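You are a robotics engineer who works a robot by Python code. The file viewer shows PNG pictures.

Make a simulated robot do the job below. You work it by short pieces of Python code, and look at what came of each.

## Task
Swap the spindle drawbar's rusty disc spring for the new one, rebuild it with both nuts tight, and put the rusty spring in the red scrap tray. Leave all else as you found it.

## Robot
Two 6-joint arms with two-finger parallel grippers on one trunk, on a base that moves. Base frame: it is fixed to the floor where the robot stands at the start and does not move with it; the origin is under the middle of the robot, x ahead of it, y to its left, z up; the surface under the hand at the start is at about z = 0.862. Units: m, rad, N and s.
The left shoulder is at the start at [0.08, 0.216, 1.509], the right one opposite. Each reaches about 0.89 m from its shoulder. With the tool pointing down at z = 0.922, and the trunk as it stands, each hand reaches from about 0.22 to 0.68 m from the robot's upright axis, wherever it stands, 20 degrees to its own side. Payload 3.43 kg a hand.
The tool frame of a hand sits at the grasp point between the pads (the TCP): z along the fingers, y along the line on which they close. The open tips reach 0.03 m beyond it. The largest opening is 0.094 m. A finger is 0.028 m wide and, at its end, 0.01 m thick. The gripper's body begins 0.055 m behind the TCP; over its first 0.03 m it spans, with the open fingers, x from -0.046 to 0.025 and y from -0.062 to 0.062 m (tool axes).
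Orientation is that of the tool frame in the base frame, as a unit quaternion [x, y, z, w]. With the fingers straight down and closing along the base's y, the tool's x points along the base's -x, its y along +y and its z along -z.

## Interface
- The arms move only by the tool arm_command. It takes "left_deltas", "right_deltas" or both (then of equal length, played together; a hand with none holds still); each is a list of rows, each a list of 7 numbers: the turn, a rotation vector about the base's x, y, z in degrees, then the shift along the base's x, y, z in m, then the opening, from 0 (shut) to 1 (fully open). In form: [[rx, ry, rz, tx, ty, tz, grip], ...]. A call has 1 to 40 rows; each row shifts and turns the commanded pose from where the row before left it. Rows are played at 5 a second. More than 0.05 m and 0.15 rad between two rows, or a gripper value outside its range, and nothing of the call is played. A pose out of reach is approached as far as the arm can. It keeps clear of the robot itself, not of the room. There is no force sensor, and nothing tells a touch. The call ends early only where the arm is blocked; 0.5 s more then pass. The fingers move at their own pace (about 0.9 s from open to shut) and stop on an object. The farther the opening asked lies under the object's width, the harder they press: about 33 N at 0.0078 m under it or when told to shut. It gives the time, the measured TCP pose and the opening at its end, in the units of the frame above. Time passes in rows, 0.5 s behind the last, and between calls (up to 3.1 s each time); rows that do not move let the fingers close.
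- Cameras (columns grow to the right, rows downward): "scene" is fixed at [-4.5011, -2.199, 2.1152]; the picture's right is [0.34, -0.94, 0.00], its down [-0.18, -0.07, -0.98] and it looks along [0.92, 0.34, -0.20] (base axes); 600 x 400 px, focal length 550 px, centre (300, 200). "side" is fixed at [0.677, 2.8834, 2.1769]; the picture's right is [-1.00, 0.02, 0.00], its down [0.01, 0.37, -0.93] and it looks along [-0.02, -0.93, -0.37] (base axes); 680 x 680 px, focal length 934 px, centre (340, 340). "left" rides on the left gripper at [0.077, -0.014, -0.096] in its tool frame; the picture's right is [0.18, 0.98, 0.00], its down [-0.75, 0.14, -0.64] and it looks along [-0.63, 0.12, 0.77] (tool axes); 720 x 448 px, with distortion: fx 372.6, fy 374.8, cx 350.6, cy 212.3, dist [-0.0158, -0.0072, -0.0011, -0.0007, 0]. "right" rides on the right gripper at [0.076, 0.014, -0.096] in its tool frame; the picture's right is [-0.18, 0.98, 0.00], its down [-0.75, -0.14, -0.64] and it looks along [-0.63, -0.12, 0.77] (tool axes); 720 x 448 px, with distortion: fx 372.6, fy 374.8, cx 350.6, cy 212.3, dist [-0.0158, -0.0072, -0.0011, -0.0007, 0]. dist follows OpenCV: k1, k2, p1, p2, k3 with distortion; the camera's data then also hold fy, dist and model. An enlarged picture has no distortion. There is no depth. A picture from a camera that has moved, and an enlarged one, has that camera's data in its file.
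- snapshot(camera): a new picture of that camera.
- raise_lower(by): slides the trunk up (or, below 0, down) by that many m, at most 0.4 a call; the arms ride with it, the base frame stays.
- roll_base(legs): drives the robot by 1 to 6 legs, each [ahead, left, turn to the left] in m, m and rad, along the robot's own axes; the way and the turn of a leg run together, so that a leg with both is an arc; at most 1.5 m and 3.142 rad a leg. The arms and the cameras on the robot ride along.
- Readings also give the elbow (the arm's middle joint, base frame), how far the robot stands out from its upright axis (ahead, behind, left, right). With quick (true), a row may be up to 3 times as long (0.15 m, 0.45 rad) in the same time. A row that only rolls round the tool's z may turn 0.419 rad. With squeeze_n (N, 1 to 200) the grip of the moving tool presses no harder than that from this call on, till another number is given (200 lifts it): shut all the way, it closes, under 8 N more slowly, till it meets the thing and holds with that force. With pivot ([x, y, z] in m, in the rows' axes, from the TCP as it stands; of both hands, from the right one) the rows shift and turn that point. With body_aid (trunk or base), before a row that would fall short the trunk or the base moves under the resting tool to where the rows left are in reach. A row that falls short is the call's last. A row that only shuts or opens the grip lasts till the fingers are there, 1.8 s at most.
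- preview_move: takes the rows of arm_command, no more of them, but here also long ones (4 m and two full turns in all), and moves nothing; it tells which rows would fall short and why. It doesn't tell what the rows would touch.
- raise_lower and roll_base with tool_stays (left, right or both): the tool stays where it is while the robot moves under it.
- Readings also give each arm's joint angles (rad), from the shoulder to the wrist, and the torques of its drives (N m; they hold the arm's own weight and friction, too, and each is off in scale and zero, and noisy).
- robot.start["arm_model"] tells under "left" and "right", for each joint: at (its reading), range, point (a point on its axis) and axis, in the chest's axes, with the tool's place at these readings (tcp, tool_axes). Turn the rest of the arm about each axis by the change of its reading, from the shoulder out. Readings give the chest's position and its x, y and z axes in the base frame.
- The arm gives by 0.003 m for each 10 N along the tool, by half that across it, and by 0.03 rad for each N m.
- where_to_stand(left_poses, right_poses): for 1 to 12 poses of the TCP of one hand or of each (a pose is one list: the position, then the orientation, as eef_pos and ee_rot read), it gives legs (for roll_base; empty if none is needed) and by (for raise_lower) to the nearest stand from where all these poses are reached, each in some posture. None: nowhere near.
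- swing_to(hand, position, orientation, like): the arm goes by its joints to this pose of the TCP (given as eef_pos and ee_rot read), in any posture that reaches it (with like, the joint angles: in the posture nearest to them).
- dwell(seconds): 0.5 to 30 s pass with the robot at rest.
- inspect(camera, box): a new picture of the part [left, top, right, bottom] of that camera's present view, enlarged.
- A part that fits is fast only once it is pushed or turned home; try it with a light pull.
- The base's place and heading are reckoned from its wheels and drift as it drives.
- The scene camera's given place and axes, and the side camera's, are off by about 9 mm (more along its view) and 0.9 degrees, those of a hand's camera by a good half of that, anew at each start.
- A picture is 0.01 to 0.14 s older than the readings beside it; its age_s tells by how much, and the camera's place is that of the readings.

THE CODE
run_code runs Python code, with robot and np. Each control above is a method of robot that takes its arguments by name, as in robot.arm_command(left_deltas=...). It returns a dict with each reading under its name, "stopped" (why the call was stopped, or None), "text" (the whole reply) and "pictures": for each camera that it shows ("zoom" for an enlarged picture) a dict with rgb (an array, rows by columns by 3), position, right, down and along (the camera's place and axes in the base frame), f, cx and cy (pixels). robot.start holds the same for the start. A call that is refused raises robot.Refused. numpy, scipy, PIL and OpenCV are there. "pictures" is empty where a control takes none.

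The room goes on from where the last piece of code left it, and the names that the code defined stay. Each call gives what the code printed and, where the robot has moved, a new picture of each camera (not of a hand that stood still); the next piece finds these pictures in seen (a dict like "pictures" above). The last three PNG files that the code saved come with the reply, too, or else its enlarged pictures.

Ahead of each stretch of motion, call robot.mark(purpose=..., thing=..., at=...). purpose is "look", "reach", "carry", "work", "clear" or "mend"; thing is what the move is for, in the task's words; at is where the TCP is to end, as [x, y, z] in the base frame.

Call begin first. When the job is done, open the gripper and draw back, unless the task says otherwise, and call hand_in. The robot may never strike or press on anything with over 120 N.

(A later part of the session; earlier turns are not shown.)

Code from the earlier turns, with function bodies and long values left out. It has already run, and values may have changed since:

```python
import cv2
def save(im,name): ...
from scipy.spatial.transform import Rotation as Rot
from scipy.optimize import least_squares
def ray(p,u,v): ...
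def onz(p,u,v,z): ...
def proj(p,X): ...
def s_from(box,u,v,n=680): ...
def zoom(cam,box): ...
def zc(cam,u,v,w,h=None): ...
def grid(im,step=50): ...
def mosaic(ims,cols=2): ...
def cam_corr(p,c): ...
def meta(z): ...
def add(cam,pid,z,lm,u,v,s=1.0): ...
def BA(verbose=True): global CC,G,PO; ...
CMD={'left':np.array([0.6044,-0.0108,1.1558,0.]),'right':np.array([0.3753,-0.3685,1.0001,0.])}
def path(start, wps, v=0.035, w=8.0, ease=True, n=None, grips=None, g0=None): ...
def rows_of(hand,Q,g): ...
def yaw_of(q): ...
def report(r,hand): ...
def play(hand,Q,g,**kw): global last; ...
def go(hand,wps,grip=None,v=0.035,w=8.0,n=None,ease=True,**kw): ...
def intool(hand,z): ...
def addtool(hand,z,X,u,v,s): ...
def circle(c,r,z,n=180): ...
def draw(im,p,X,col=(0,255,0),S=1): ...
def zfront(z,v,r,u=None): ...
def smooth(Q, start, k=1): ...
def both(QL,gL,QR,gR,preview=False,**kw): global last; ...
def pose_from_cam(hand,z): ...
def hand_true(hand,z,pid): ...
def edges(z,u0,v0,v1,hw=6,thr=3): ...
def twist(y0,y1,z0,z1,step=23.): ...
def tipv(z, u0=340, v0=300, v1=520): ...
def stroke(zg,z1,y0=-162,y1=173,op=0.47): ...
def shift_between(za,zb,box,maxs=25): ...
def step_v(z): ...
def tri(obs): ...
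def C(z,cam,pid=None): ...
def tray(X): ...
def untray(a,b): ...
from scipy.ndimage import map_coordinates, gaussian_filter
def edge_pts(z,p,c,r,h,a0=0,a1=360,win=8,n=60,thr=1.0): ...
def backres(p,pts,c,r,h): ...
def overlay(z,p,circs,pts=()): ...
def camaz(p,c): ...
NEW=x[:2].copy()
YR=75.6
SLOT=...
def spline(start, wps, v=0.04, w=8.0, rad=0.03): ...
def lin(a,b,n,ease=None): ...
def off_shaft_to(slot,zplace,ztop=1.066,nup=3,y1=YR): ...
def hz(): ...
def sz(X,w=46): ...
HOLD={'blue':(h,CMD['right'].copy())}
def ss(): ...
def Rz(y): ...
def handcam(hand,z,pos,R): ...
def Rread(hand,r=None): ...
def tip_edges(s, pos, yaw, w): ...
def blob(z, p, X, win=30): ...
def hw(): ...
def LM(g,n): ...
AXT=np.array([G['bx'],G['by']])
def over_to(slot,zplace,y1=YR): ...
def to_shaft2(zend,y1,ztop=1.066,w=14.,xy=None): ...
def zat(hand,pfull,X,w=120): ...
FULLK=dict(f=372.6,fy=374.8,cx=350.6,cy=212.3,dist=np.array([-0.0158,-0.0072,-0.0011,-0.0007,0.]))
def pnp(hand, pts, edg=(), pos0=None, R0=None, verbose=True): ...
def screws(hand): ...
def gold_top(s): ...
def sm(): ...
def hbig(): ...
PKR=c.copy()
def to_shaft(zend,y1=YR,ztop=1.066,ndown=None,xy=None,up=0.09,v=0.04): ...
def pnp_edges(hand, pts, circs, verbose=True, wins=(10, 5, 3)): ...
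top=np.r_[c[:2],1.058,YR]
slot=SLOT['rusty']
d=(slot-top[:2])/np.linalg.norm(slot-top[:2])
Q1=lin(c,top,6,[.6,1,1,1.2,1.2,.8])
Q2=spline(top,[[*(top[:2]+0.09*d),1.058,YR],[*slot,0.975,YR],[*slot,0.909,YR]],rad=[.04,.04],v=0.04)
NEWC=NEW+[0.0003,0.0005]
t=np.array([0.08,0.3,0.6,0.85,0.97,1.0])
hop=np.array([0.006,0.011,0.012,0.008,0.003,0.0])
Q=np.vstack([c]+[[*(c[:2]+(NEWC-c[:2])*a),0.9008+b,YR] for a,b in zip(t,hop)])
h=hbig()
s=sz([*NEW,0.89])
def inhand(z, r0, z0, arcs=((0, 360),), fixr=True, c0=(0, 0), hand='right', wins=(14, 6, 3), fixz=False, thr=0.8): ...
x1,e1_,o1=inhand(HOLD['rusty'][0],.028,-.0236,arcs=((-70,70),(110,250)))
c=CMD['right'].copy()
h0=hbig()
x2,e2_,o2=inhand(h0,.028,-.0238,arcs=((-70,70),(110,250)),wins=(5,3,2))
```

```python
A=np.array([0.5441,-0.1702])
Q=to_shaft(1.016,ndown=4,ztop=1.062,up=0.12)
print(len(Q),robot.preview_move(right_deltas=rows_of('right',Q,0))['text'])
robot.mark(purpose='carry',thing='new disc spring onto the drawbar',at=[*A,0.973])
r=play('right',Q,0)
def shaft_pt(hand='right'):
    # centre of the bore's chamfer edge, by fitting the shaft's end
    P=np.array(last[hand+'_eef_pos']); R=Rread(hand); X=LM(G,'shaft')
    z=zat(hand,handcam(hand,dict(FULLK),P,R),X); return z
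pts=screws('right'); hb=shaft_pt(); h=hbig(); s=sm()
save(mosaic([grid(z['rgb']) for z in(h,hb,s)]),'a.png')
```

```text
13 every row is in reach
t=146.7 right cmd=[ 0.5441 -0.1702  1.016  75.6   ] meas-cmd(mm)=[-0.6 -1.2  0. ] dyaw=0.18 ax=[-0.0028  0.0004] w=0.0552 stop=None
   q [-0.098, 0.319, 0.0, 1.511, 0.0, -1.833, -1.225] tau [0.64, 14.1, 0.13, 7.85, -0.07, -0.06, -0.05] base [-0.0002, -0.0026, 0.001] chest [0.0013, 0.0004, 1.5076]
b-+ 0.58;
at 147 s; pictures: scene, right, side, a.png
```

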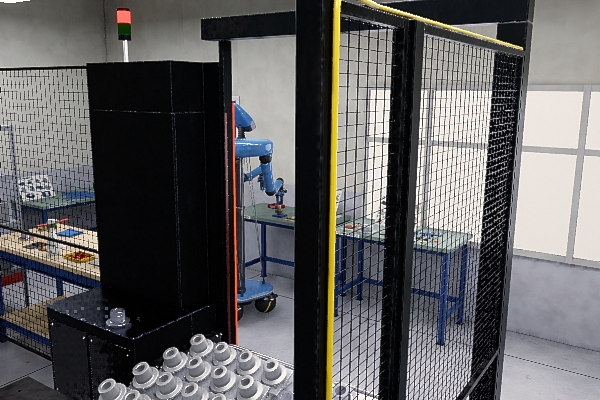

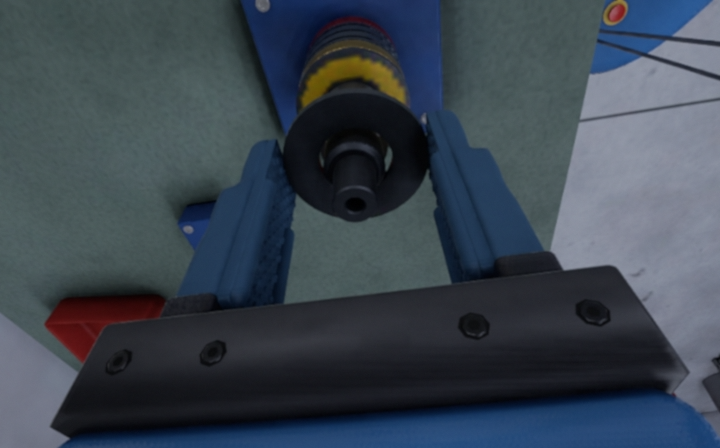

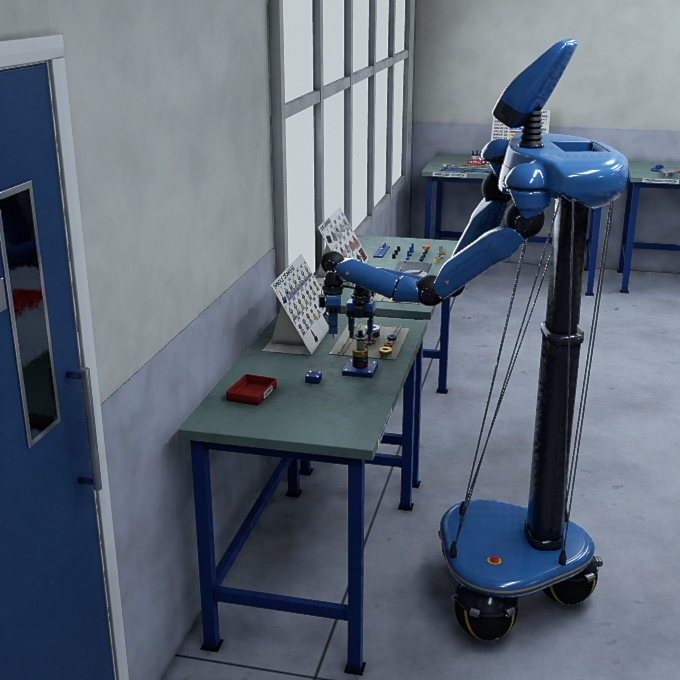

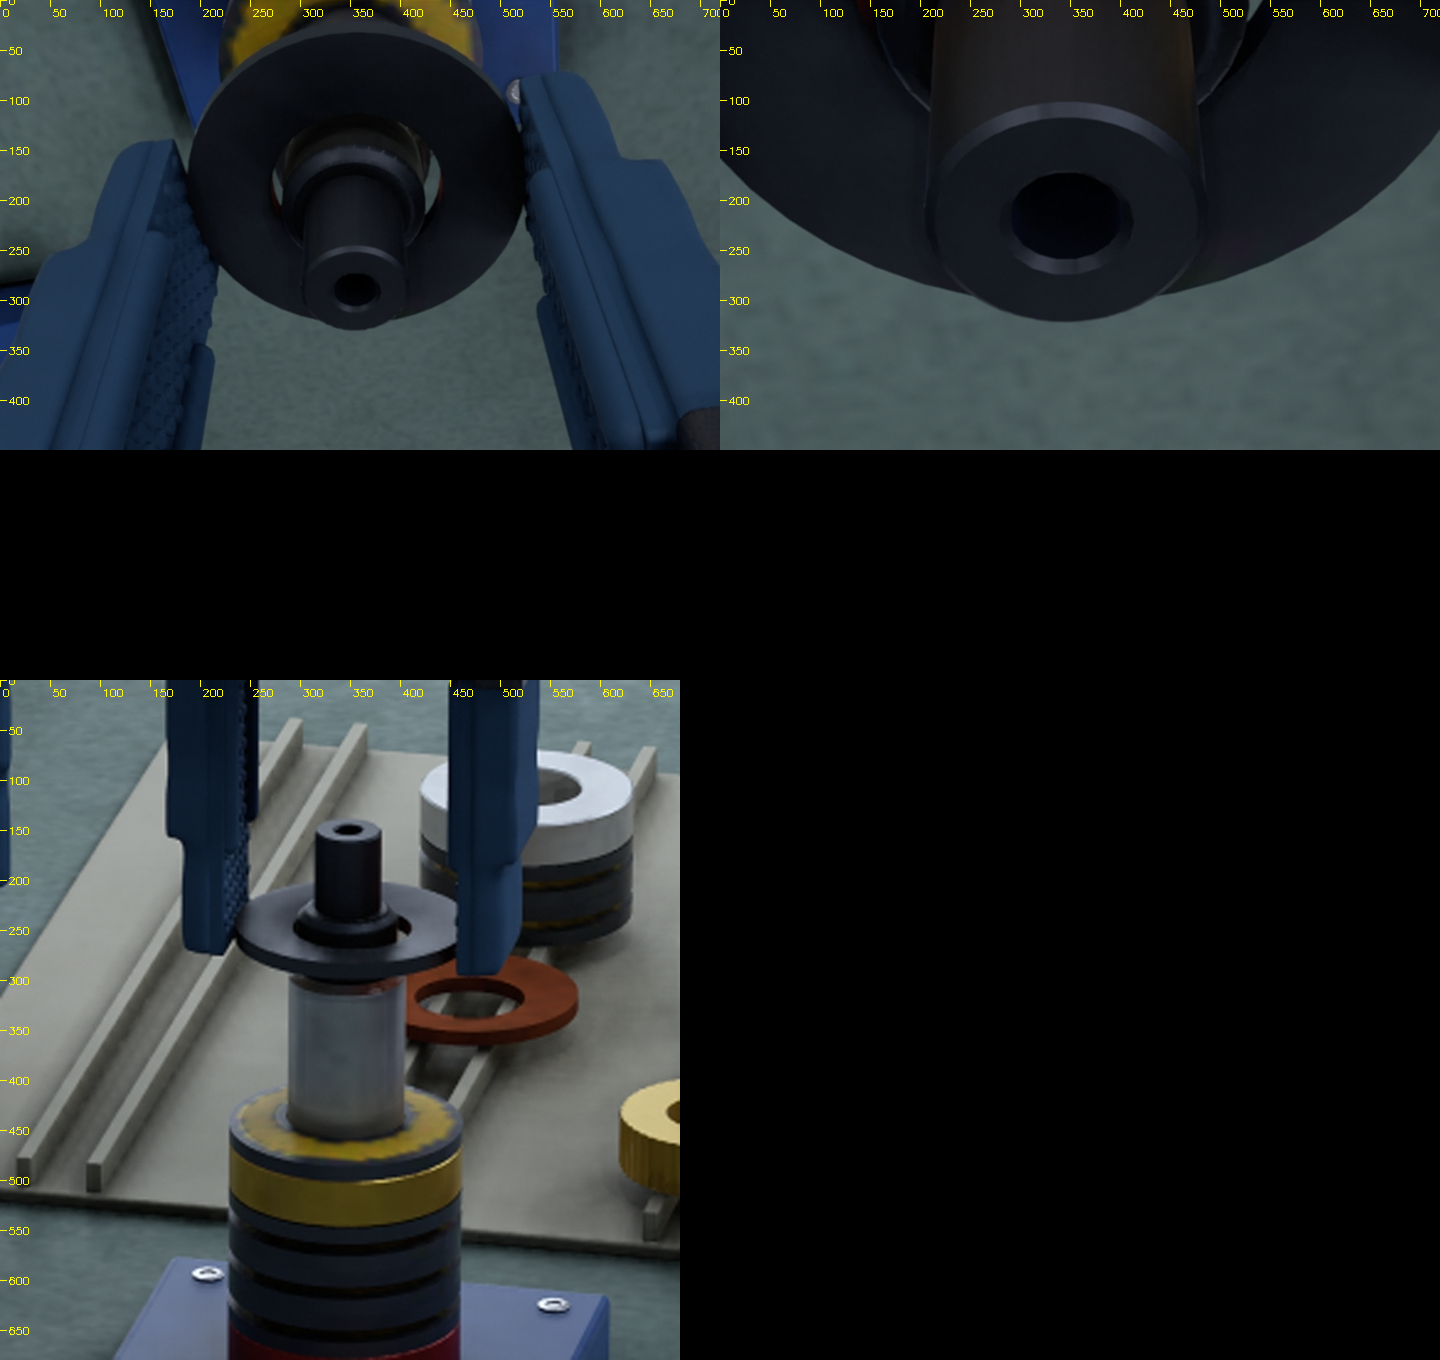

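```python
def pnp2(hand,pts,edg=(),sedg=(),spts=(),verbose=True,x0=None):
    # as pnp, with edges (sedg) or points (spts) of a held part seen by the side camera
    pos0=np.array(last[hand+'_eef_pos']); R0=Rread(hand)
    def res(x):
        R=Rot.from_rotvec(x[3:]).as_matrix()@R0; r=[]
        for z,X,u,v,s in pts: r+=list((proj(handcam(hand,z,x[:3],R),X)[0]-[u,v])/s)
        for z,c,rr,hh,P in edg: r+=list(backres(handcam(hand,z,x[:3],R),P,c,rr,hh)/0.0001/np.sqrt(len(P)/4))
        for z,Xh,u,v,s in spts: r+=list((proj(C(z,'side'),x[:3]+R@np.array(Xh))[0]-[u,v])/s)
        return np.r_[r,x[3:]/0.002,(x[:3]-pos0)/0.003]
    s=least_squares(res,np.r_[pos0,0,0,0],x_scale=1e-3); sd=np.sqrt(np.diag(np.linalg.inv(s.jac.T@s.jac)))
    R=Rot.from_rotvec(s.x[3:]).as_matrix()@R0
    if verbose: print('pose',s.x[:3],'off axis mm',((s.x[:2]-AXT)*1e3).round(2),'true-cmd',((s.x[:3]-CMD[hand][:3])*1e3).round(2),'sd',(sd[:3]*1e3).round(2),'tilt',(-R[:2,2]).round(4),'cost',round(s.cost,2))
    return s.x[:3],R
def side_circle(s,X,r,arcs,wins=(6,3,2)):
    # pixel place of the centre of a level circle seen by the side camera
    p=C(s,'side'); x=np.array(X,float)
    for win in wins:
        P=np.vstack([e for e in(edge_pts(s,p,x[:2],r,x[2],a,b,win=win,n=int((b-a)/4),thr=.8) for a,b in arcs) if len(e)])
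        def f(q):
            Cc=proj(p,circle([q[0],x[1]],r,q[1],720)); 
            return np.array([np.linalg.norm(Cc-pt,axis=1).min() for pt in P])
        so=least_squares(f,[x[0],x[2]],loss='soft_l1',f_scale=.5,x_scale=1e-3,diff_step=2e-5); x[0],x[2]=so.x
    return proj(p,x)[0],overlay(s,p,[(x[:2],r,x[2])],[P])
Xh=np.array([-.0003,-.0001,-.0239]); X0=np.array(last['right_eef_pos'])+Rread('right')@Xh+[-.001,0,0]
uv,o=side_circle(s,X0,.028,((10,140),(200,235),(300,345)),wins=(4,3,2)); print(uv)
P,Rr=pnp2('right',[(hb,LM(G,'shaft'),346.5,222,2)],spts=[(s,Xh,*uv,.7)])
print('part off axis',((P+Rr@Xh)[:2]-AXT)*1e3, (P+Rr@Xh)[2])
save(cv2.resize(o[150:350,200:500],None,fx=3,fy=3,interpolation=cv2.INTER_CUBIC),'a.png')
```

```text
[351.5133 245.3844]
pose [ 0.5427 -0.1713  1.0165] off axis mm [-0.91 -0.11] true-cmd [-1.36 -1.06  0.48] sd [0.1  0.15 0.14] tilt [-0.003   0.0004] cost 0.1
part off axis [-0.9602 -0.4149] 0.9925760030616185
at 147 s; pictures: a.png
```

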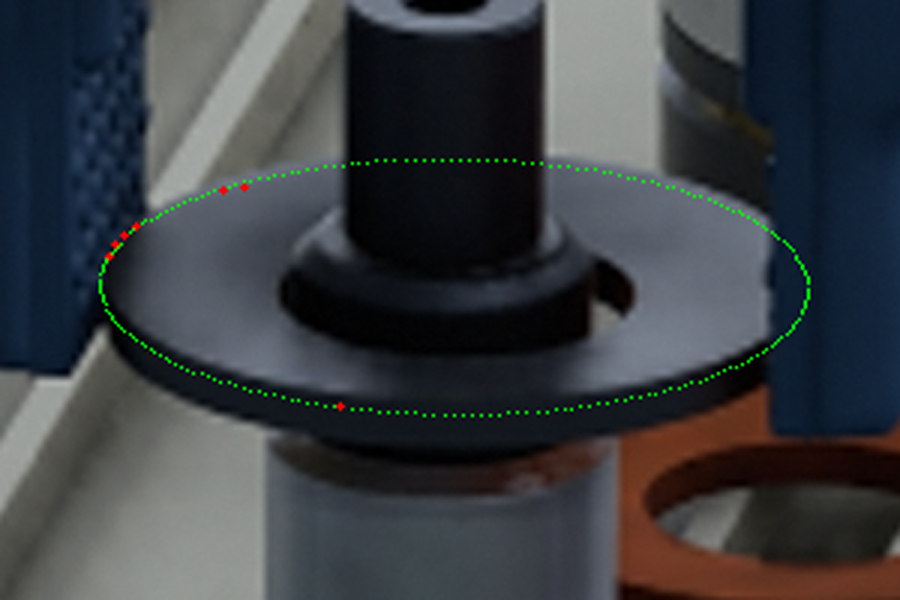

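```python
c=CMD['right'].copy(); c[:2]+=[0.0010,0.0004]
c1=c.copy(); c1[2]=1.0150
c2=c.copy(); c2[2]=1.002
r=play('right',np.vstack([c1,lin(c1,c2,3)]),0)
s1=sm(); h1=hbig(); d=shift_between(s,s1,(185,215,232,280),maxs=70); print('sank',d)
x2,e2_,o2=inhand(h1,.028,-.0239,arcs=((-70,70),(110,250)),wins=(5,3,2)); print('in hand',x2,e2_)
if d[0]<-12 and e2_<0.15:
    c3=c.copy(); c3[2]=0.9722
    r=play('right',lin(c2,c3,5,[1,1.3,1.3,1,.5]),0)
s=sm(); h=hbig()
save(mosaic([grid(z['rgb']) for z in(h1,h,s1,s)]),'a.png')
u0=int(proj(C(s,'side'),[*AXT,0.95])[0,0]); print([(v,round(float(zfront(s,v+.5,.028)),4)) for v,_ in edges(s,u0,420,560,thr=1.5)])
```

```text
t=147.9 right cmd=[ 0.5451 -0.1698  1.002  75.6   ] meas-cmd(mm)=[-0.7  0.3 -0.7] dyaw=0.18 ax=[-0.0028  0.0004] w=0.0552 stop=None
   q [-0.098, 0.318, 0.0, 1.468, 0.0, -1.787, -1.223] tau [0.55, 14.86, 0.0, 7.53, -0.13, -0.03, -0.01] base [-0.0002, -0.0026, 0.001] chest [0.0014, 0.0004, 1.5076]
sank (np.float64(-14.602588653108295), np.float32(0.81900144))
in hand [ 0.     -0.0002 -0.0245  0.028 ] 0.039553341546112036
t=149.1 right cmd=[ 0.5451 -0.1698  0.9722 75.6   ] meas-cmd(mm)=[-0.7 -0.   1.8] dyaw=0.02 ax=[-0.0032 -0.0025] w=0.0552 stop=None
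   q [-0.098, 0.314, 0.0, 1.382, 0.0, -1.7, -1.223] tau [0.6, 14.3, -0.03, 7.87, -0.16, 0.23, -0.02] base [-0.0002, -0.0026, 0.001] chest [0.0013, 0.0004, 1.5076]
[(424.3, 0.958), (443.7, 0.953), (454.2, 0.9503), (467.4, 0.947), (470.3, 0.9462), (478.8, 0.9441), (485.2, 0.9424), (501.9, 0.9382), (546.2, 0.9268), (548.6, 0.9262)]
at 149 s; pictures: scene, right, side, a.png
```

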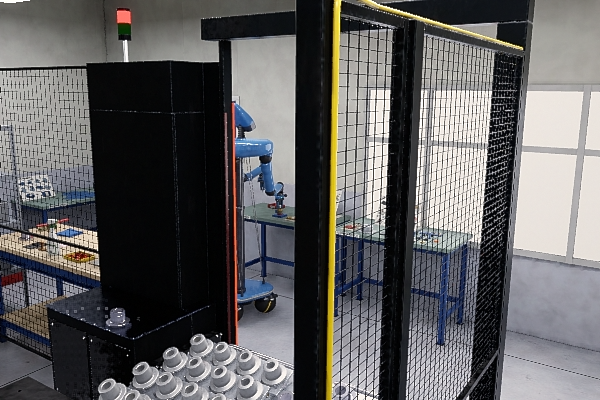

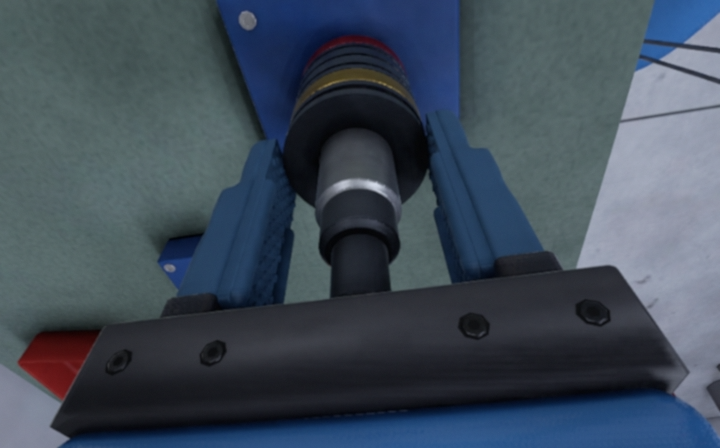

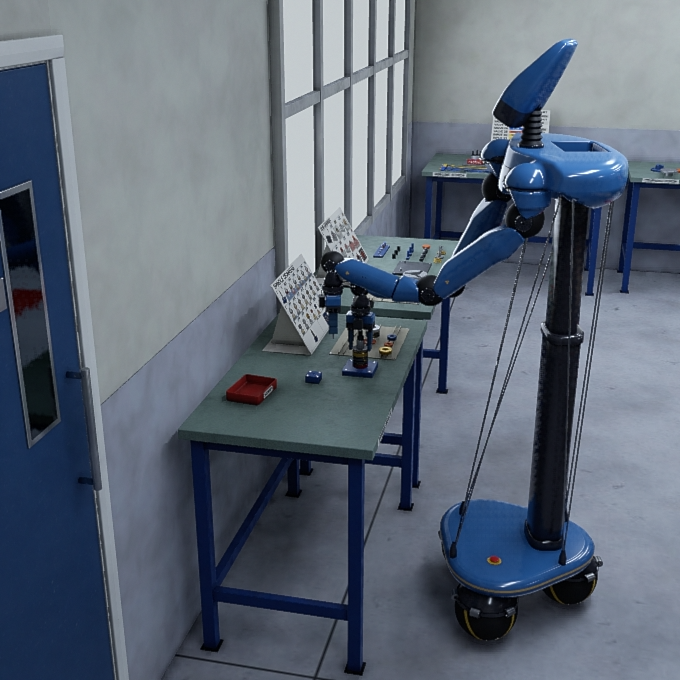

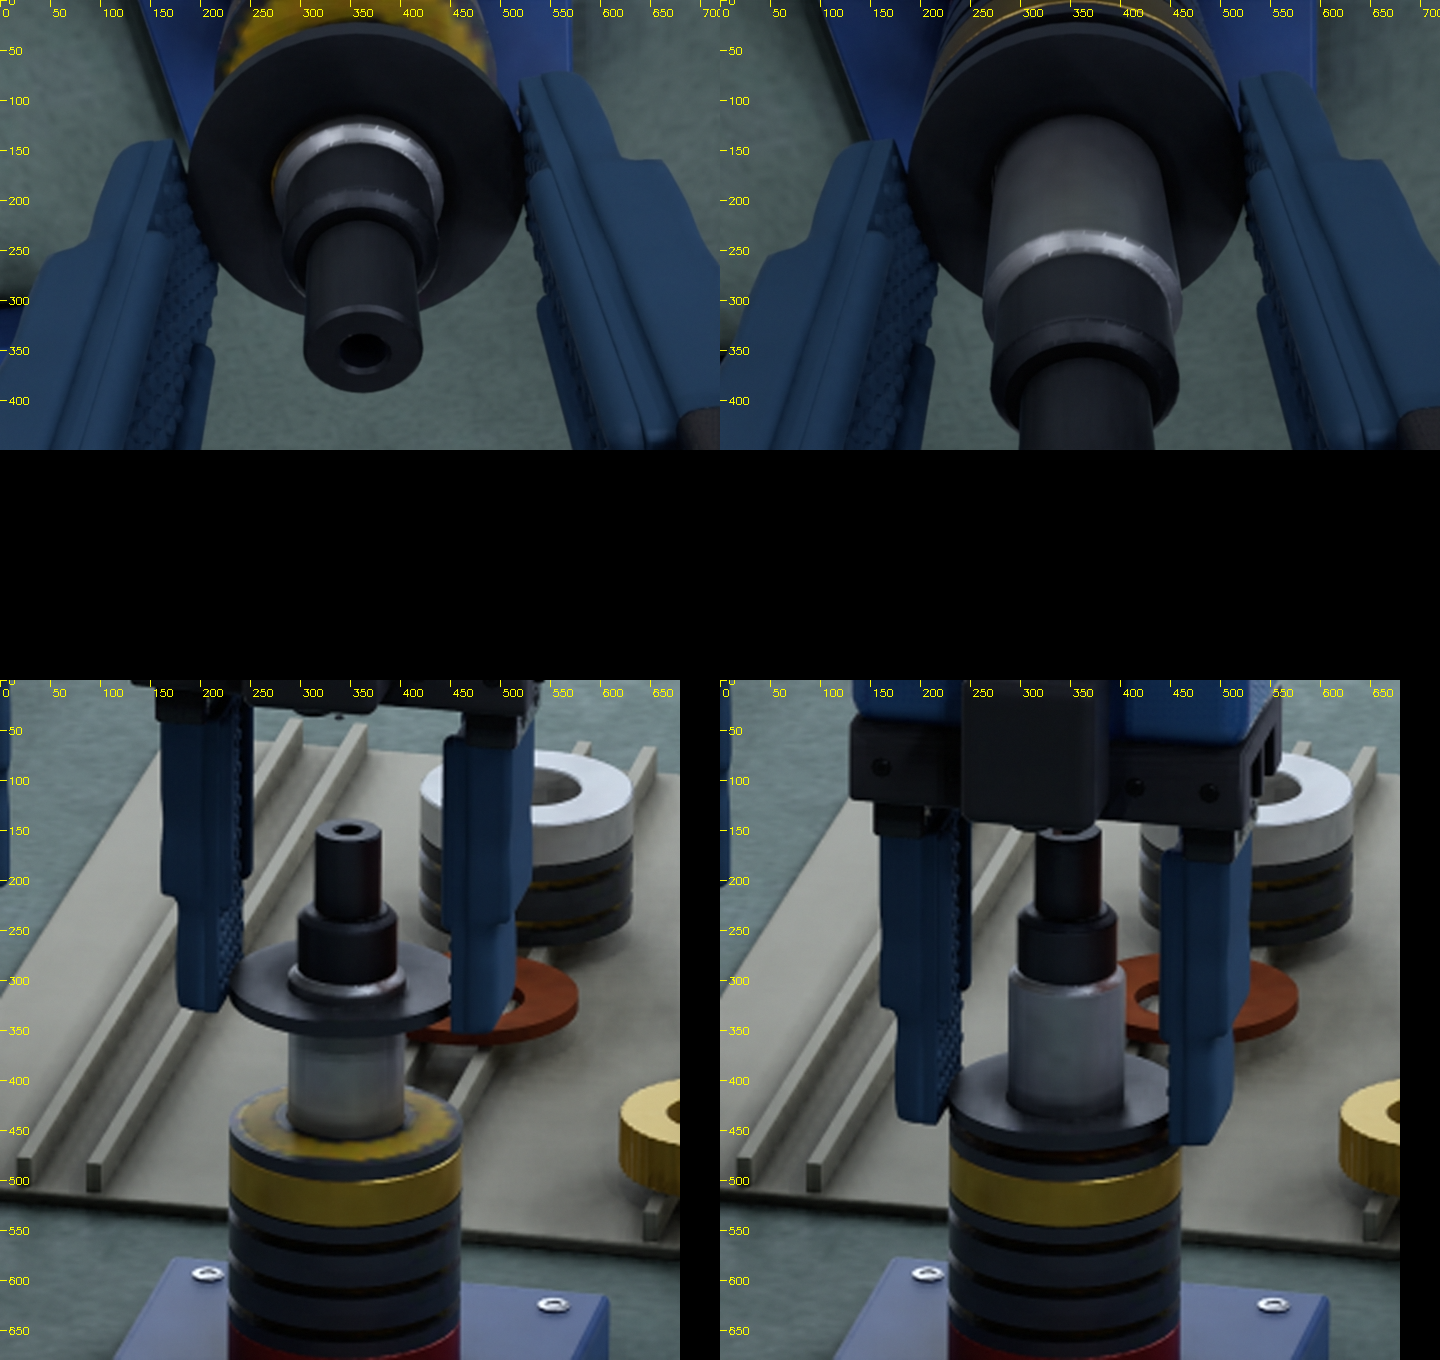

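```python
c=CMD['right'].copy(); c[2]-=0.0012
r=play('right',[c,c],[0,0.71])
s=sm(); print([(v,round(float(zfront(s,v+.5,.028)),4)) for v,_ in edges(s,u0,420,560,thr=1.5)])
top=np.r_[c[:2],1.058,YR]; slot=PKR[:2]; d=(slot-top[:2])/np.linalg.norm(slot-top[:2])
Q2=spline(c,[np.r_[c[:2],1.064,YR],[*(top[:2]+0.11*d),1.058,YR],[*slot,0.99,YR],[*slot,0.915,YR]],rad=[.012,.04,.035],v=0.035)
Q=np.vstack([Q2,lin(Q2[-1],[*slot,0.9035,YR],2,[2,1])])
print(len(Q),robot.preview_move(right_deltas=rows_of('right',Q,.72))['text'])
robot.mark(purpose='reach',thing='pressure ring and upper disc springs',at=[*slot,0.9035])
r=play('right',Q,0.71)
h=hbig(); s2=sz([*slot,0.89]); S_NEW=sm()
def silver(z,c0=(0,0),z0=0.0047): return inhand(z,.0150,z0,arcs=((0,360),),wins=(8,4,2),c0=c0,fixr=False,fixz=True)
x1,e1_,o1=inhand(HOLD['pack'][0],.0272,.0047,arcs=((-70,70),(110,250)),wins=(5,3,2)); print('ref',x1,e1_)
x2,e2_,o2=inhand(h,.0272,.0047,arcs=((-70,70),(110,250)),wins=(6,3,2)); print('now',x2,e2_)
save(mosaic([o1,o2,s2['rgb'],S_NEW['rgb']]),'a.png')
```

```text
t=149.9 right cmd=[ 0.5451 -0.1698  0.971  75.6   ] meas-cmd(mm)=[-0.3 -0.   0.1] dyaw=0.18 ax=[-0.0028  0.0004] w=0.0667 stop=None
   q [-0.098, 0.314, 0.0, 1.377, 0.0, -1.693, -1.223] tau [0.55, 13.9, 0.03, 7.63, -0.12, -0.11, -0.02] base [-0.0002, -0.0026, 0.001] chest [0.0012, -0.0005, 1.5075]
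[(420.4, 0.959), (426.7, 0.9574), (443.1, 0.9532), (452.3, 0.9508), (457.4, 0.9495), (473.0, 0.9455), (485.1, 0.9425), (501.8, 0.9382), (546.2, 0.9268), (548.5, 0.9262)]
18 every row is in reach
t=154.0 right cmd=[ 0.4827 -0.4903  0.9035 75.6   ] meas-cmd(mm)=[2.4 0.8 1.1] dyaw=0.18 ax=[-0.0032 -0.0025] w=0.0667 stop=None
   q [0.595, 0.41, 0.0, 1.021, -0.002, -1.433, -1.918] tau [1.22, 14.91, 0.03, 6.81, -0.09, 0.03, -0.06] base [-0.0002, -0.0026, 0.001] chest [0.0009, -0.0006, 1.5075]
ref [-0.0003 -0.0001  0.004   0.0272] 0.04450150665900876
now [0.0005 0.     0.0043 0.0272] 0.08004123045557768
at 154 s; pictures: scene, right, side, a.png
```

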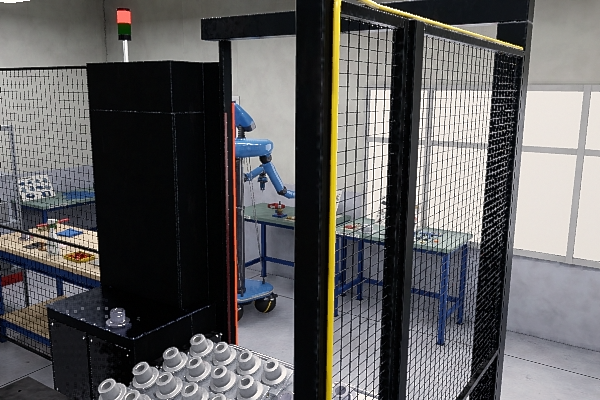

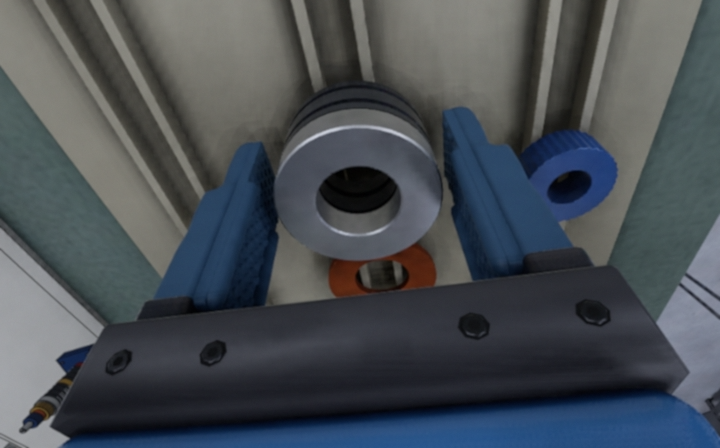

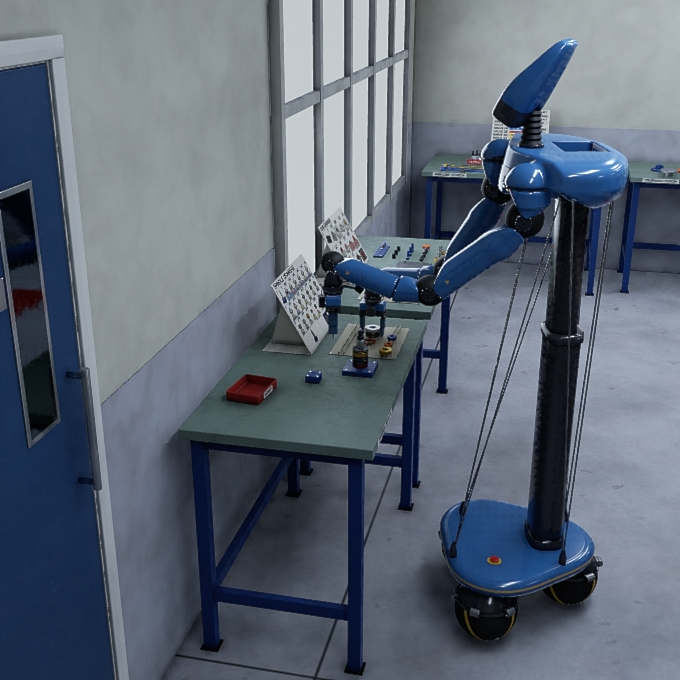

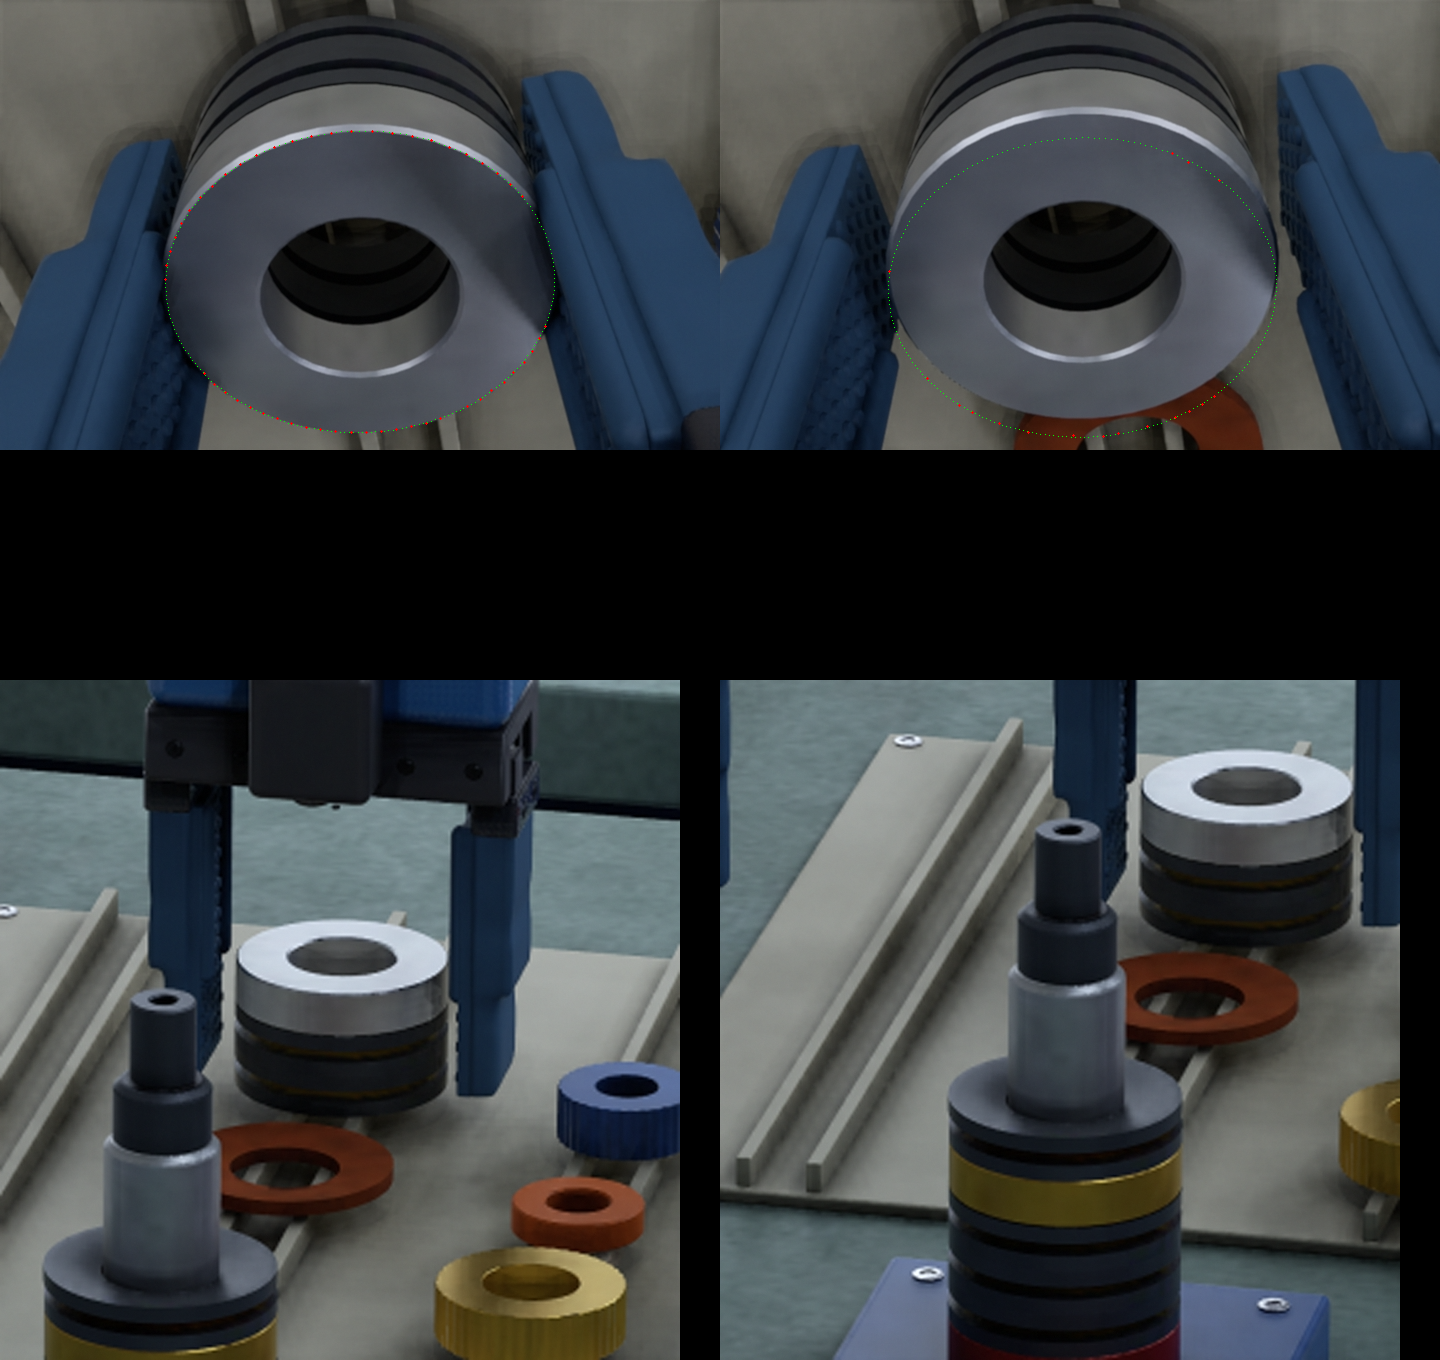

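```python
def coarse(z,p,x0,arcs,span=.004):
    im=gaussian_filter(z['rgb'].astype(float),(1.2,1.2,0)); gy,gx=np.gradient(im,axis=(0,1)); g=np.sqrt((gx**2+gy**2).sum(2)); g=np.minimum(g,6)
    a=np.radians(np.concatenate([np.arange(a,b,5) for a,b in arcs])); best=(-1,None)
    for dz in np.arange(-span,span+1e-9,.001):
        for dx in np.arange(-span,span+1e-9,.00025):
            for dy in np.arange(-.002,.00201,.0005):
                X=np.c_[x0[0]+dx+x0[3]*np.cos(a),x0[1]+dy+x0[3]*np.sin(a),np.full(len(a),x0[2]+dz)]
                uv=proj(p,X)-.5; sc=map_coordinates(g,[uv[:,1],uv[:,0]],order=1).mean()
                if sc>best[0]: best=(sc,x0+[dx,dy,dz,0])
    return best[1]
x2,e2_,o2=inhand(h,.0272,.002,arcs=((-70,70),(110,250)),wins=(5,3,2),c0=(-.0014,.0005)); print('now',x2,e2_)
print('side: hand vs release pose',shift_between(HOLD['pack_free'][1],s2,(160,40,240,100)))
save(o2,'a.png')
```

```text
now [-0.0014  0.0005  0.002   0.0272] 0.03016890031065124
side: hand vs release pose (np.float64(1.9582707967076982), np.float32(0.9643123))
at 154 s; pictures: a.png
```

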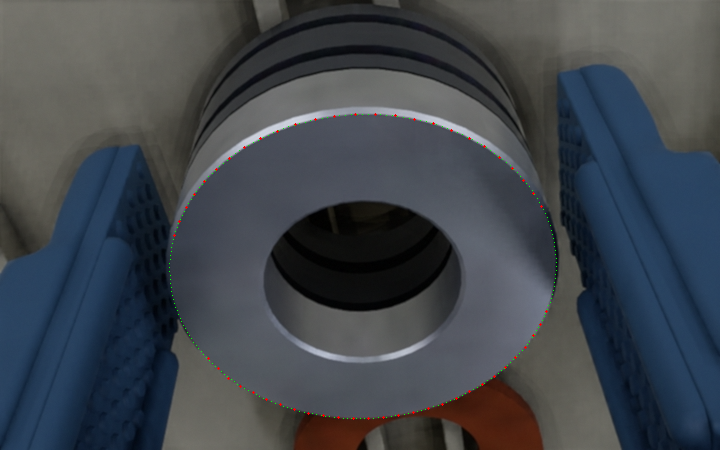

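```python
c=CMD['right'].copy(); c[:3]+=Rz(YR)@np.array([-.0012,.0006,-.0018])
r=play('right',[c,c],[0.71,0])
h=hbig(); s2=sz([*slot,0.89])
x2,e2_,o2=inhand(h,.0272,.0038,arcs=((-70,70),(110,250)),wins=(6,3,2),c0=(-.0003,0)); print('now',x2,e2_)
save(mosaic([HOLD['pack'][0]['rgb'],o2,s2['rgb']]),'a.png')
```

```text
t=155.6 right cmd=[ 0.4818 -0.4913  0.9017 75.6   ] meas-cmd(mm)=[0.6 0.9 1. ] dyaw=0.18 ax=[-0.0068  0.0023] w=0.0557 stop=None
   q [0.599, 0.414, 0.0, 1.009, -0.002, -1.426, -1.922] tau [0.54, 16.61, 0.04, 7.83, -0.06, 0.13, -0.01] base [-0.0002, -0.0026, 0.001] chest [0.0007, -0.0007, 1.5075]
now [-0.0001 -0.0001  0.005   0.0272] 0.04451879685043146
at 156 s; pictures: scene, right, side, a.png
```

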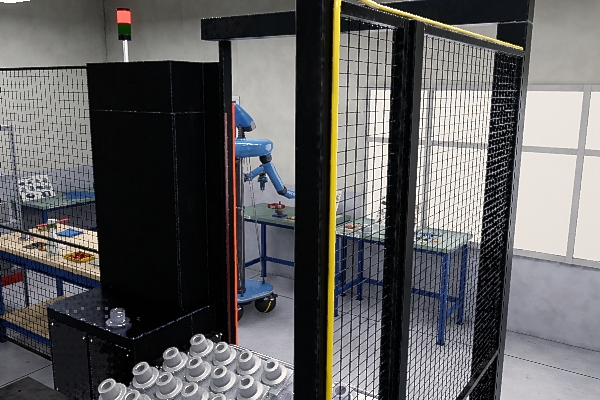

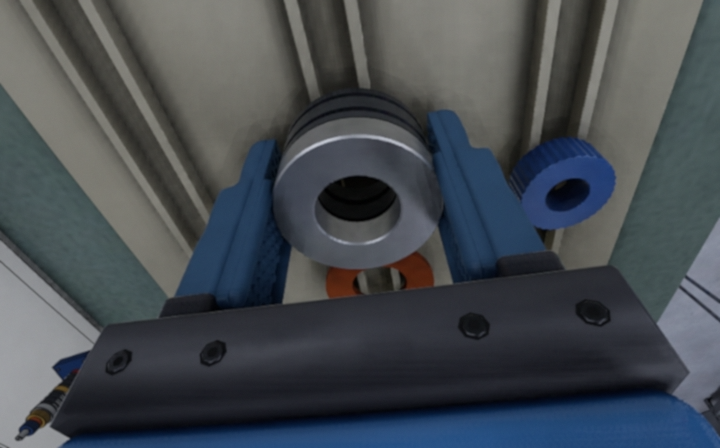

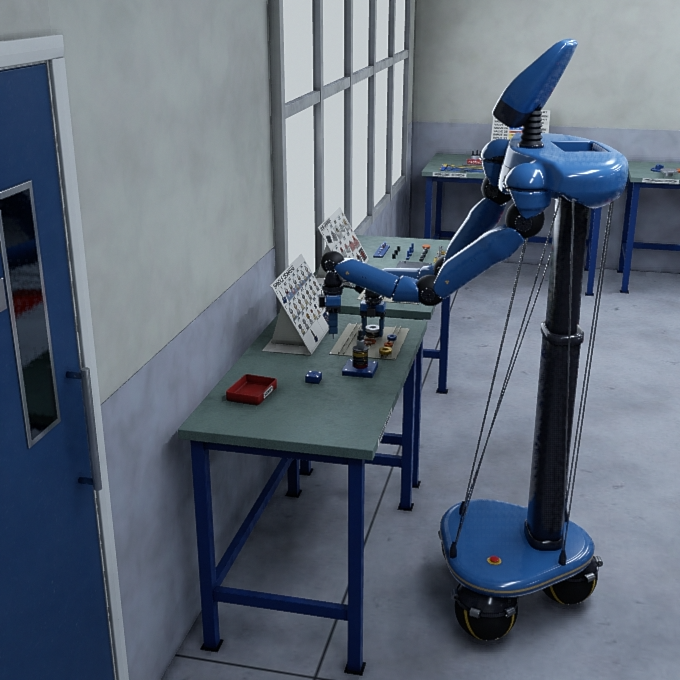

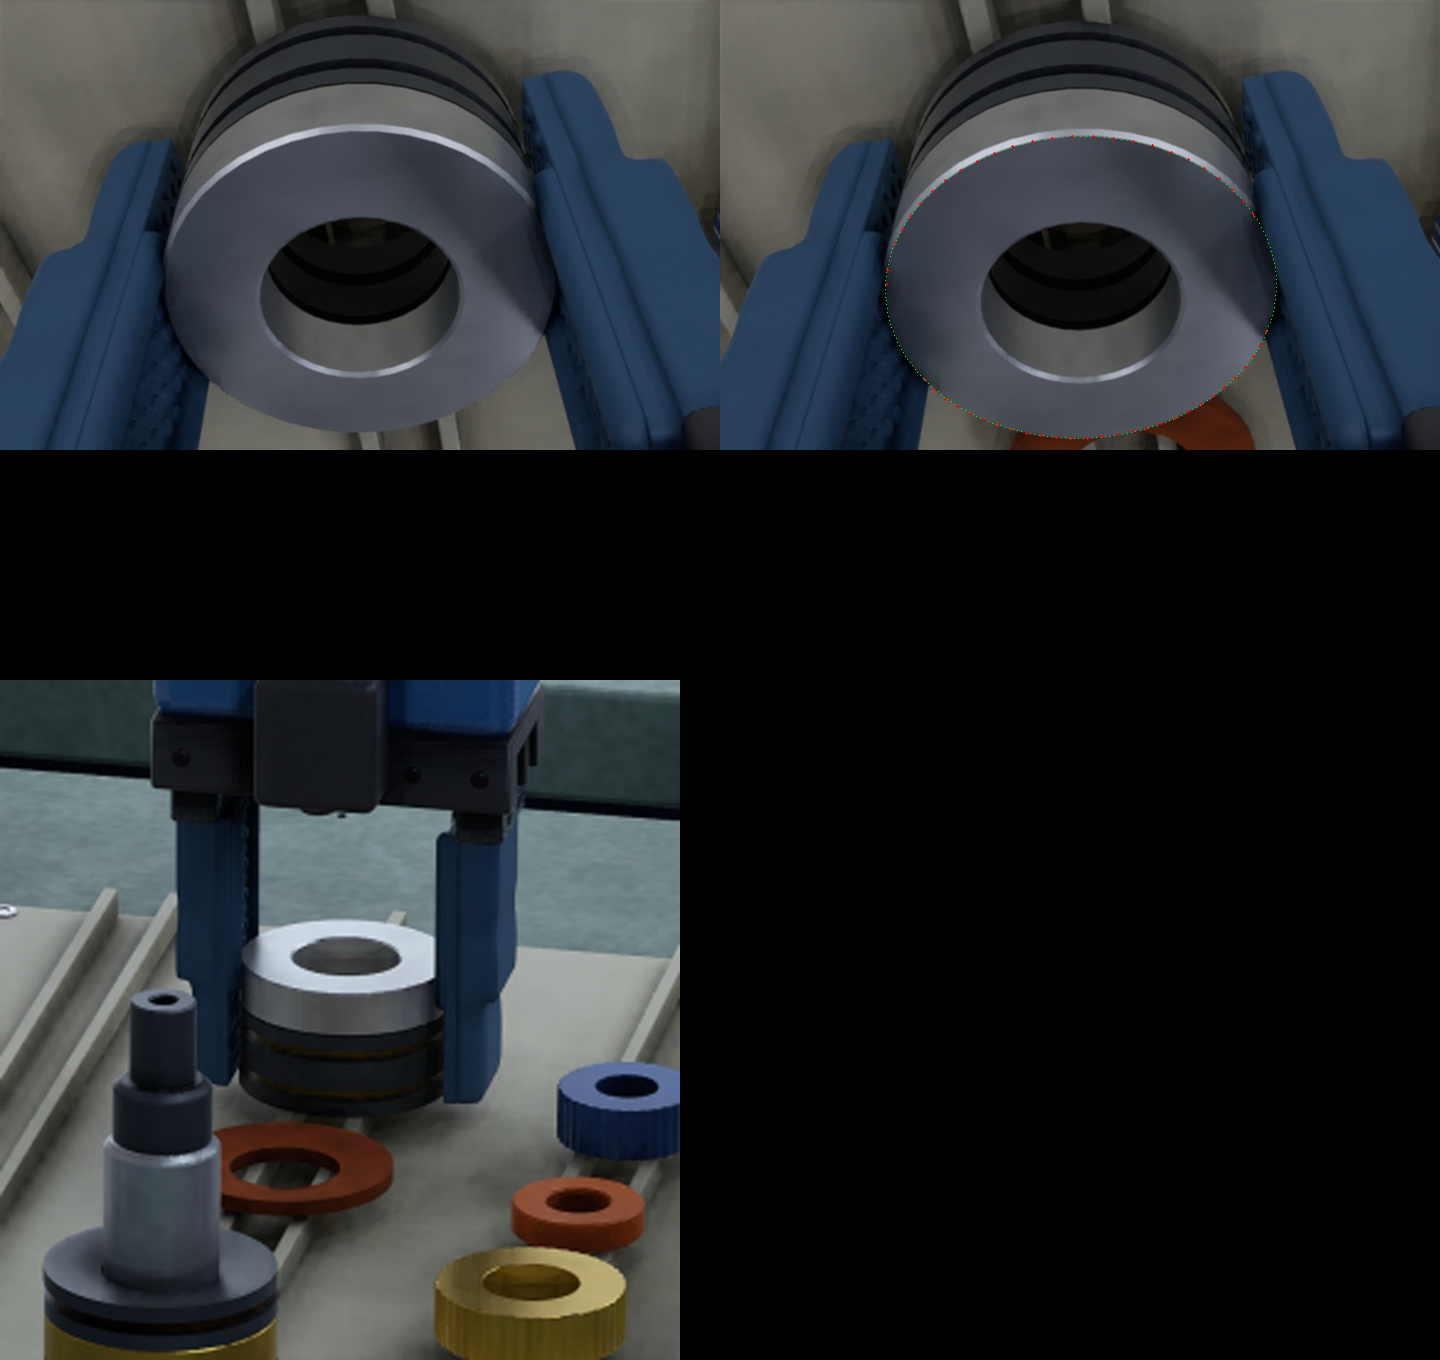

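```python
A=np.array([0.5447,-0.1700])
Q=to_shaft(1.029,ndown=4,ztop=1.062,up=0.10,v=0.03)
print(len(Q),robot.preview_move(right_deltas=rows_of('right',Q,0))['text'])
robot.mark(purpose='carry',thing='pressure ring and upper disc springs onto the drawbar',at=[*A,0.979])
r=play('right',Q,0)
pts=screws('right'); h=hbig(); s=ss(); hW=hw()
x2,e2_,o2=inhand(h,.0272,.005,arcs=((-70,70),(110,250)),wins=(5,3,2),c0=(-.0001,0)); print('now',x2,e2_)
save(mosaic([grid(z['rgb']) for z in(h,hW,s)]),'a.png')
```

```text
20 every row is in reach
t=160.0 right cmd=[ 0.5447 -0.17    1.029  75.6   ] meas-cmd(mm)=[ 0.2  1.5 -0.9] dyaw=0.11 ax=[0.0016 0.0012] w=0.0557 stop=None
   q [-0.099, 0.326, 0.0, 1.541, 0.002, -1.866, -1.222] tau [0.36, 16.36, -0.06, 9.03, -0.02, -0.15, 0.03] base [-0.0002, -0.0026, 0.001] chest [0.0012, -0.0006, 1.5075]
b-+ 1.15; b++ 0.97; now [-0.0001 -0.0001  0.0049  0.0272] 0.045745682757943745
at 160 s; pictures: scene, right, side, a.png
```

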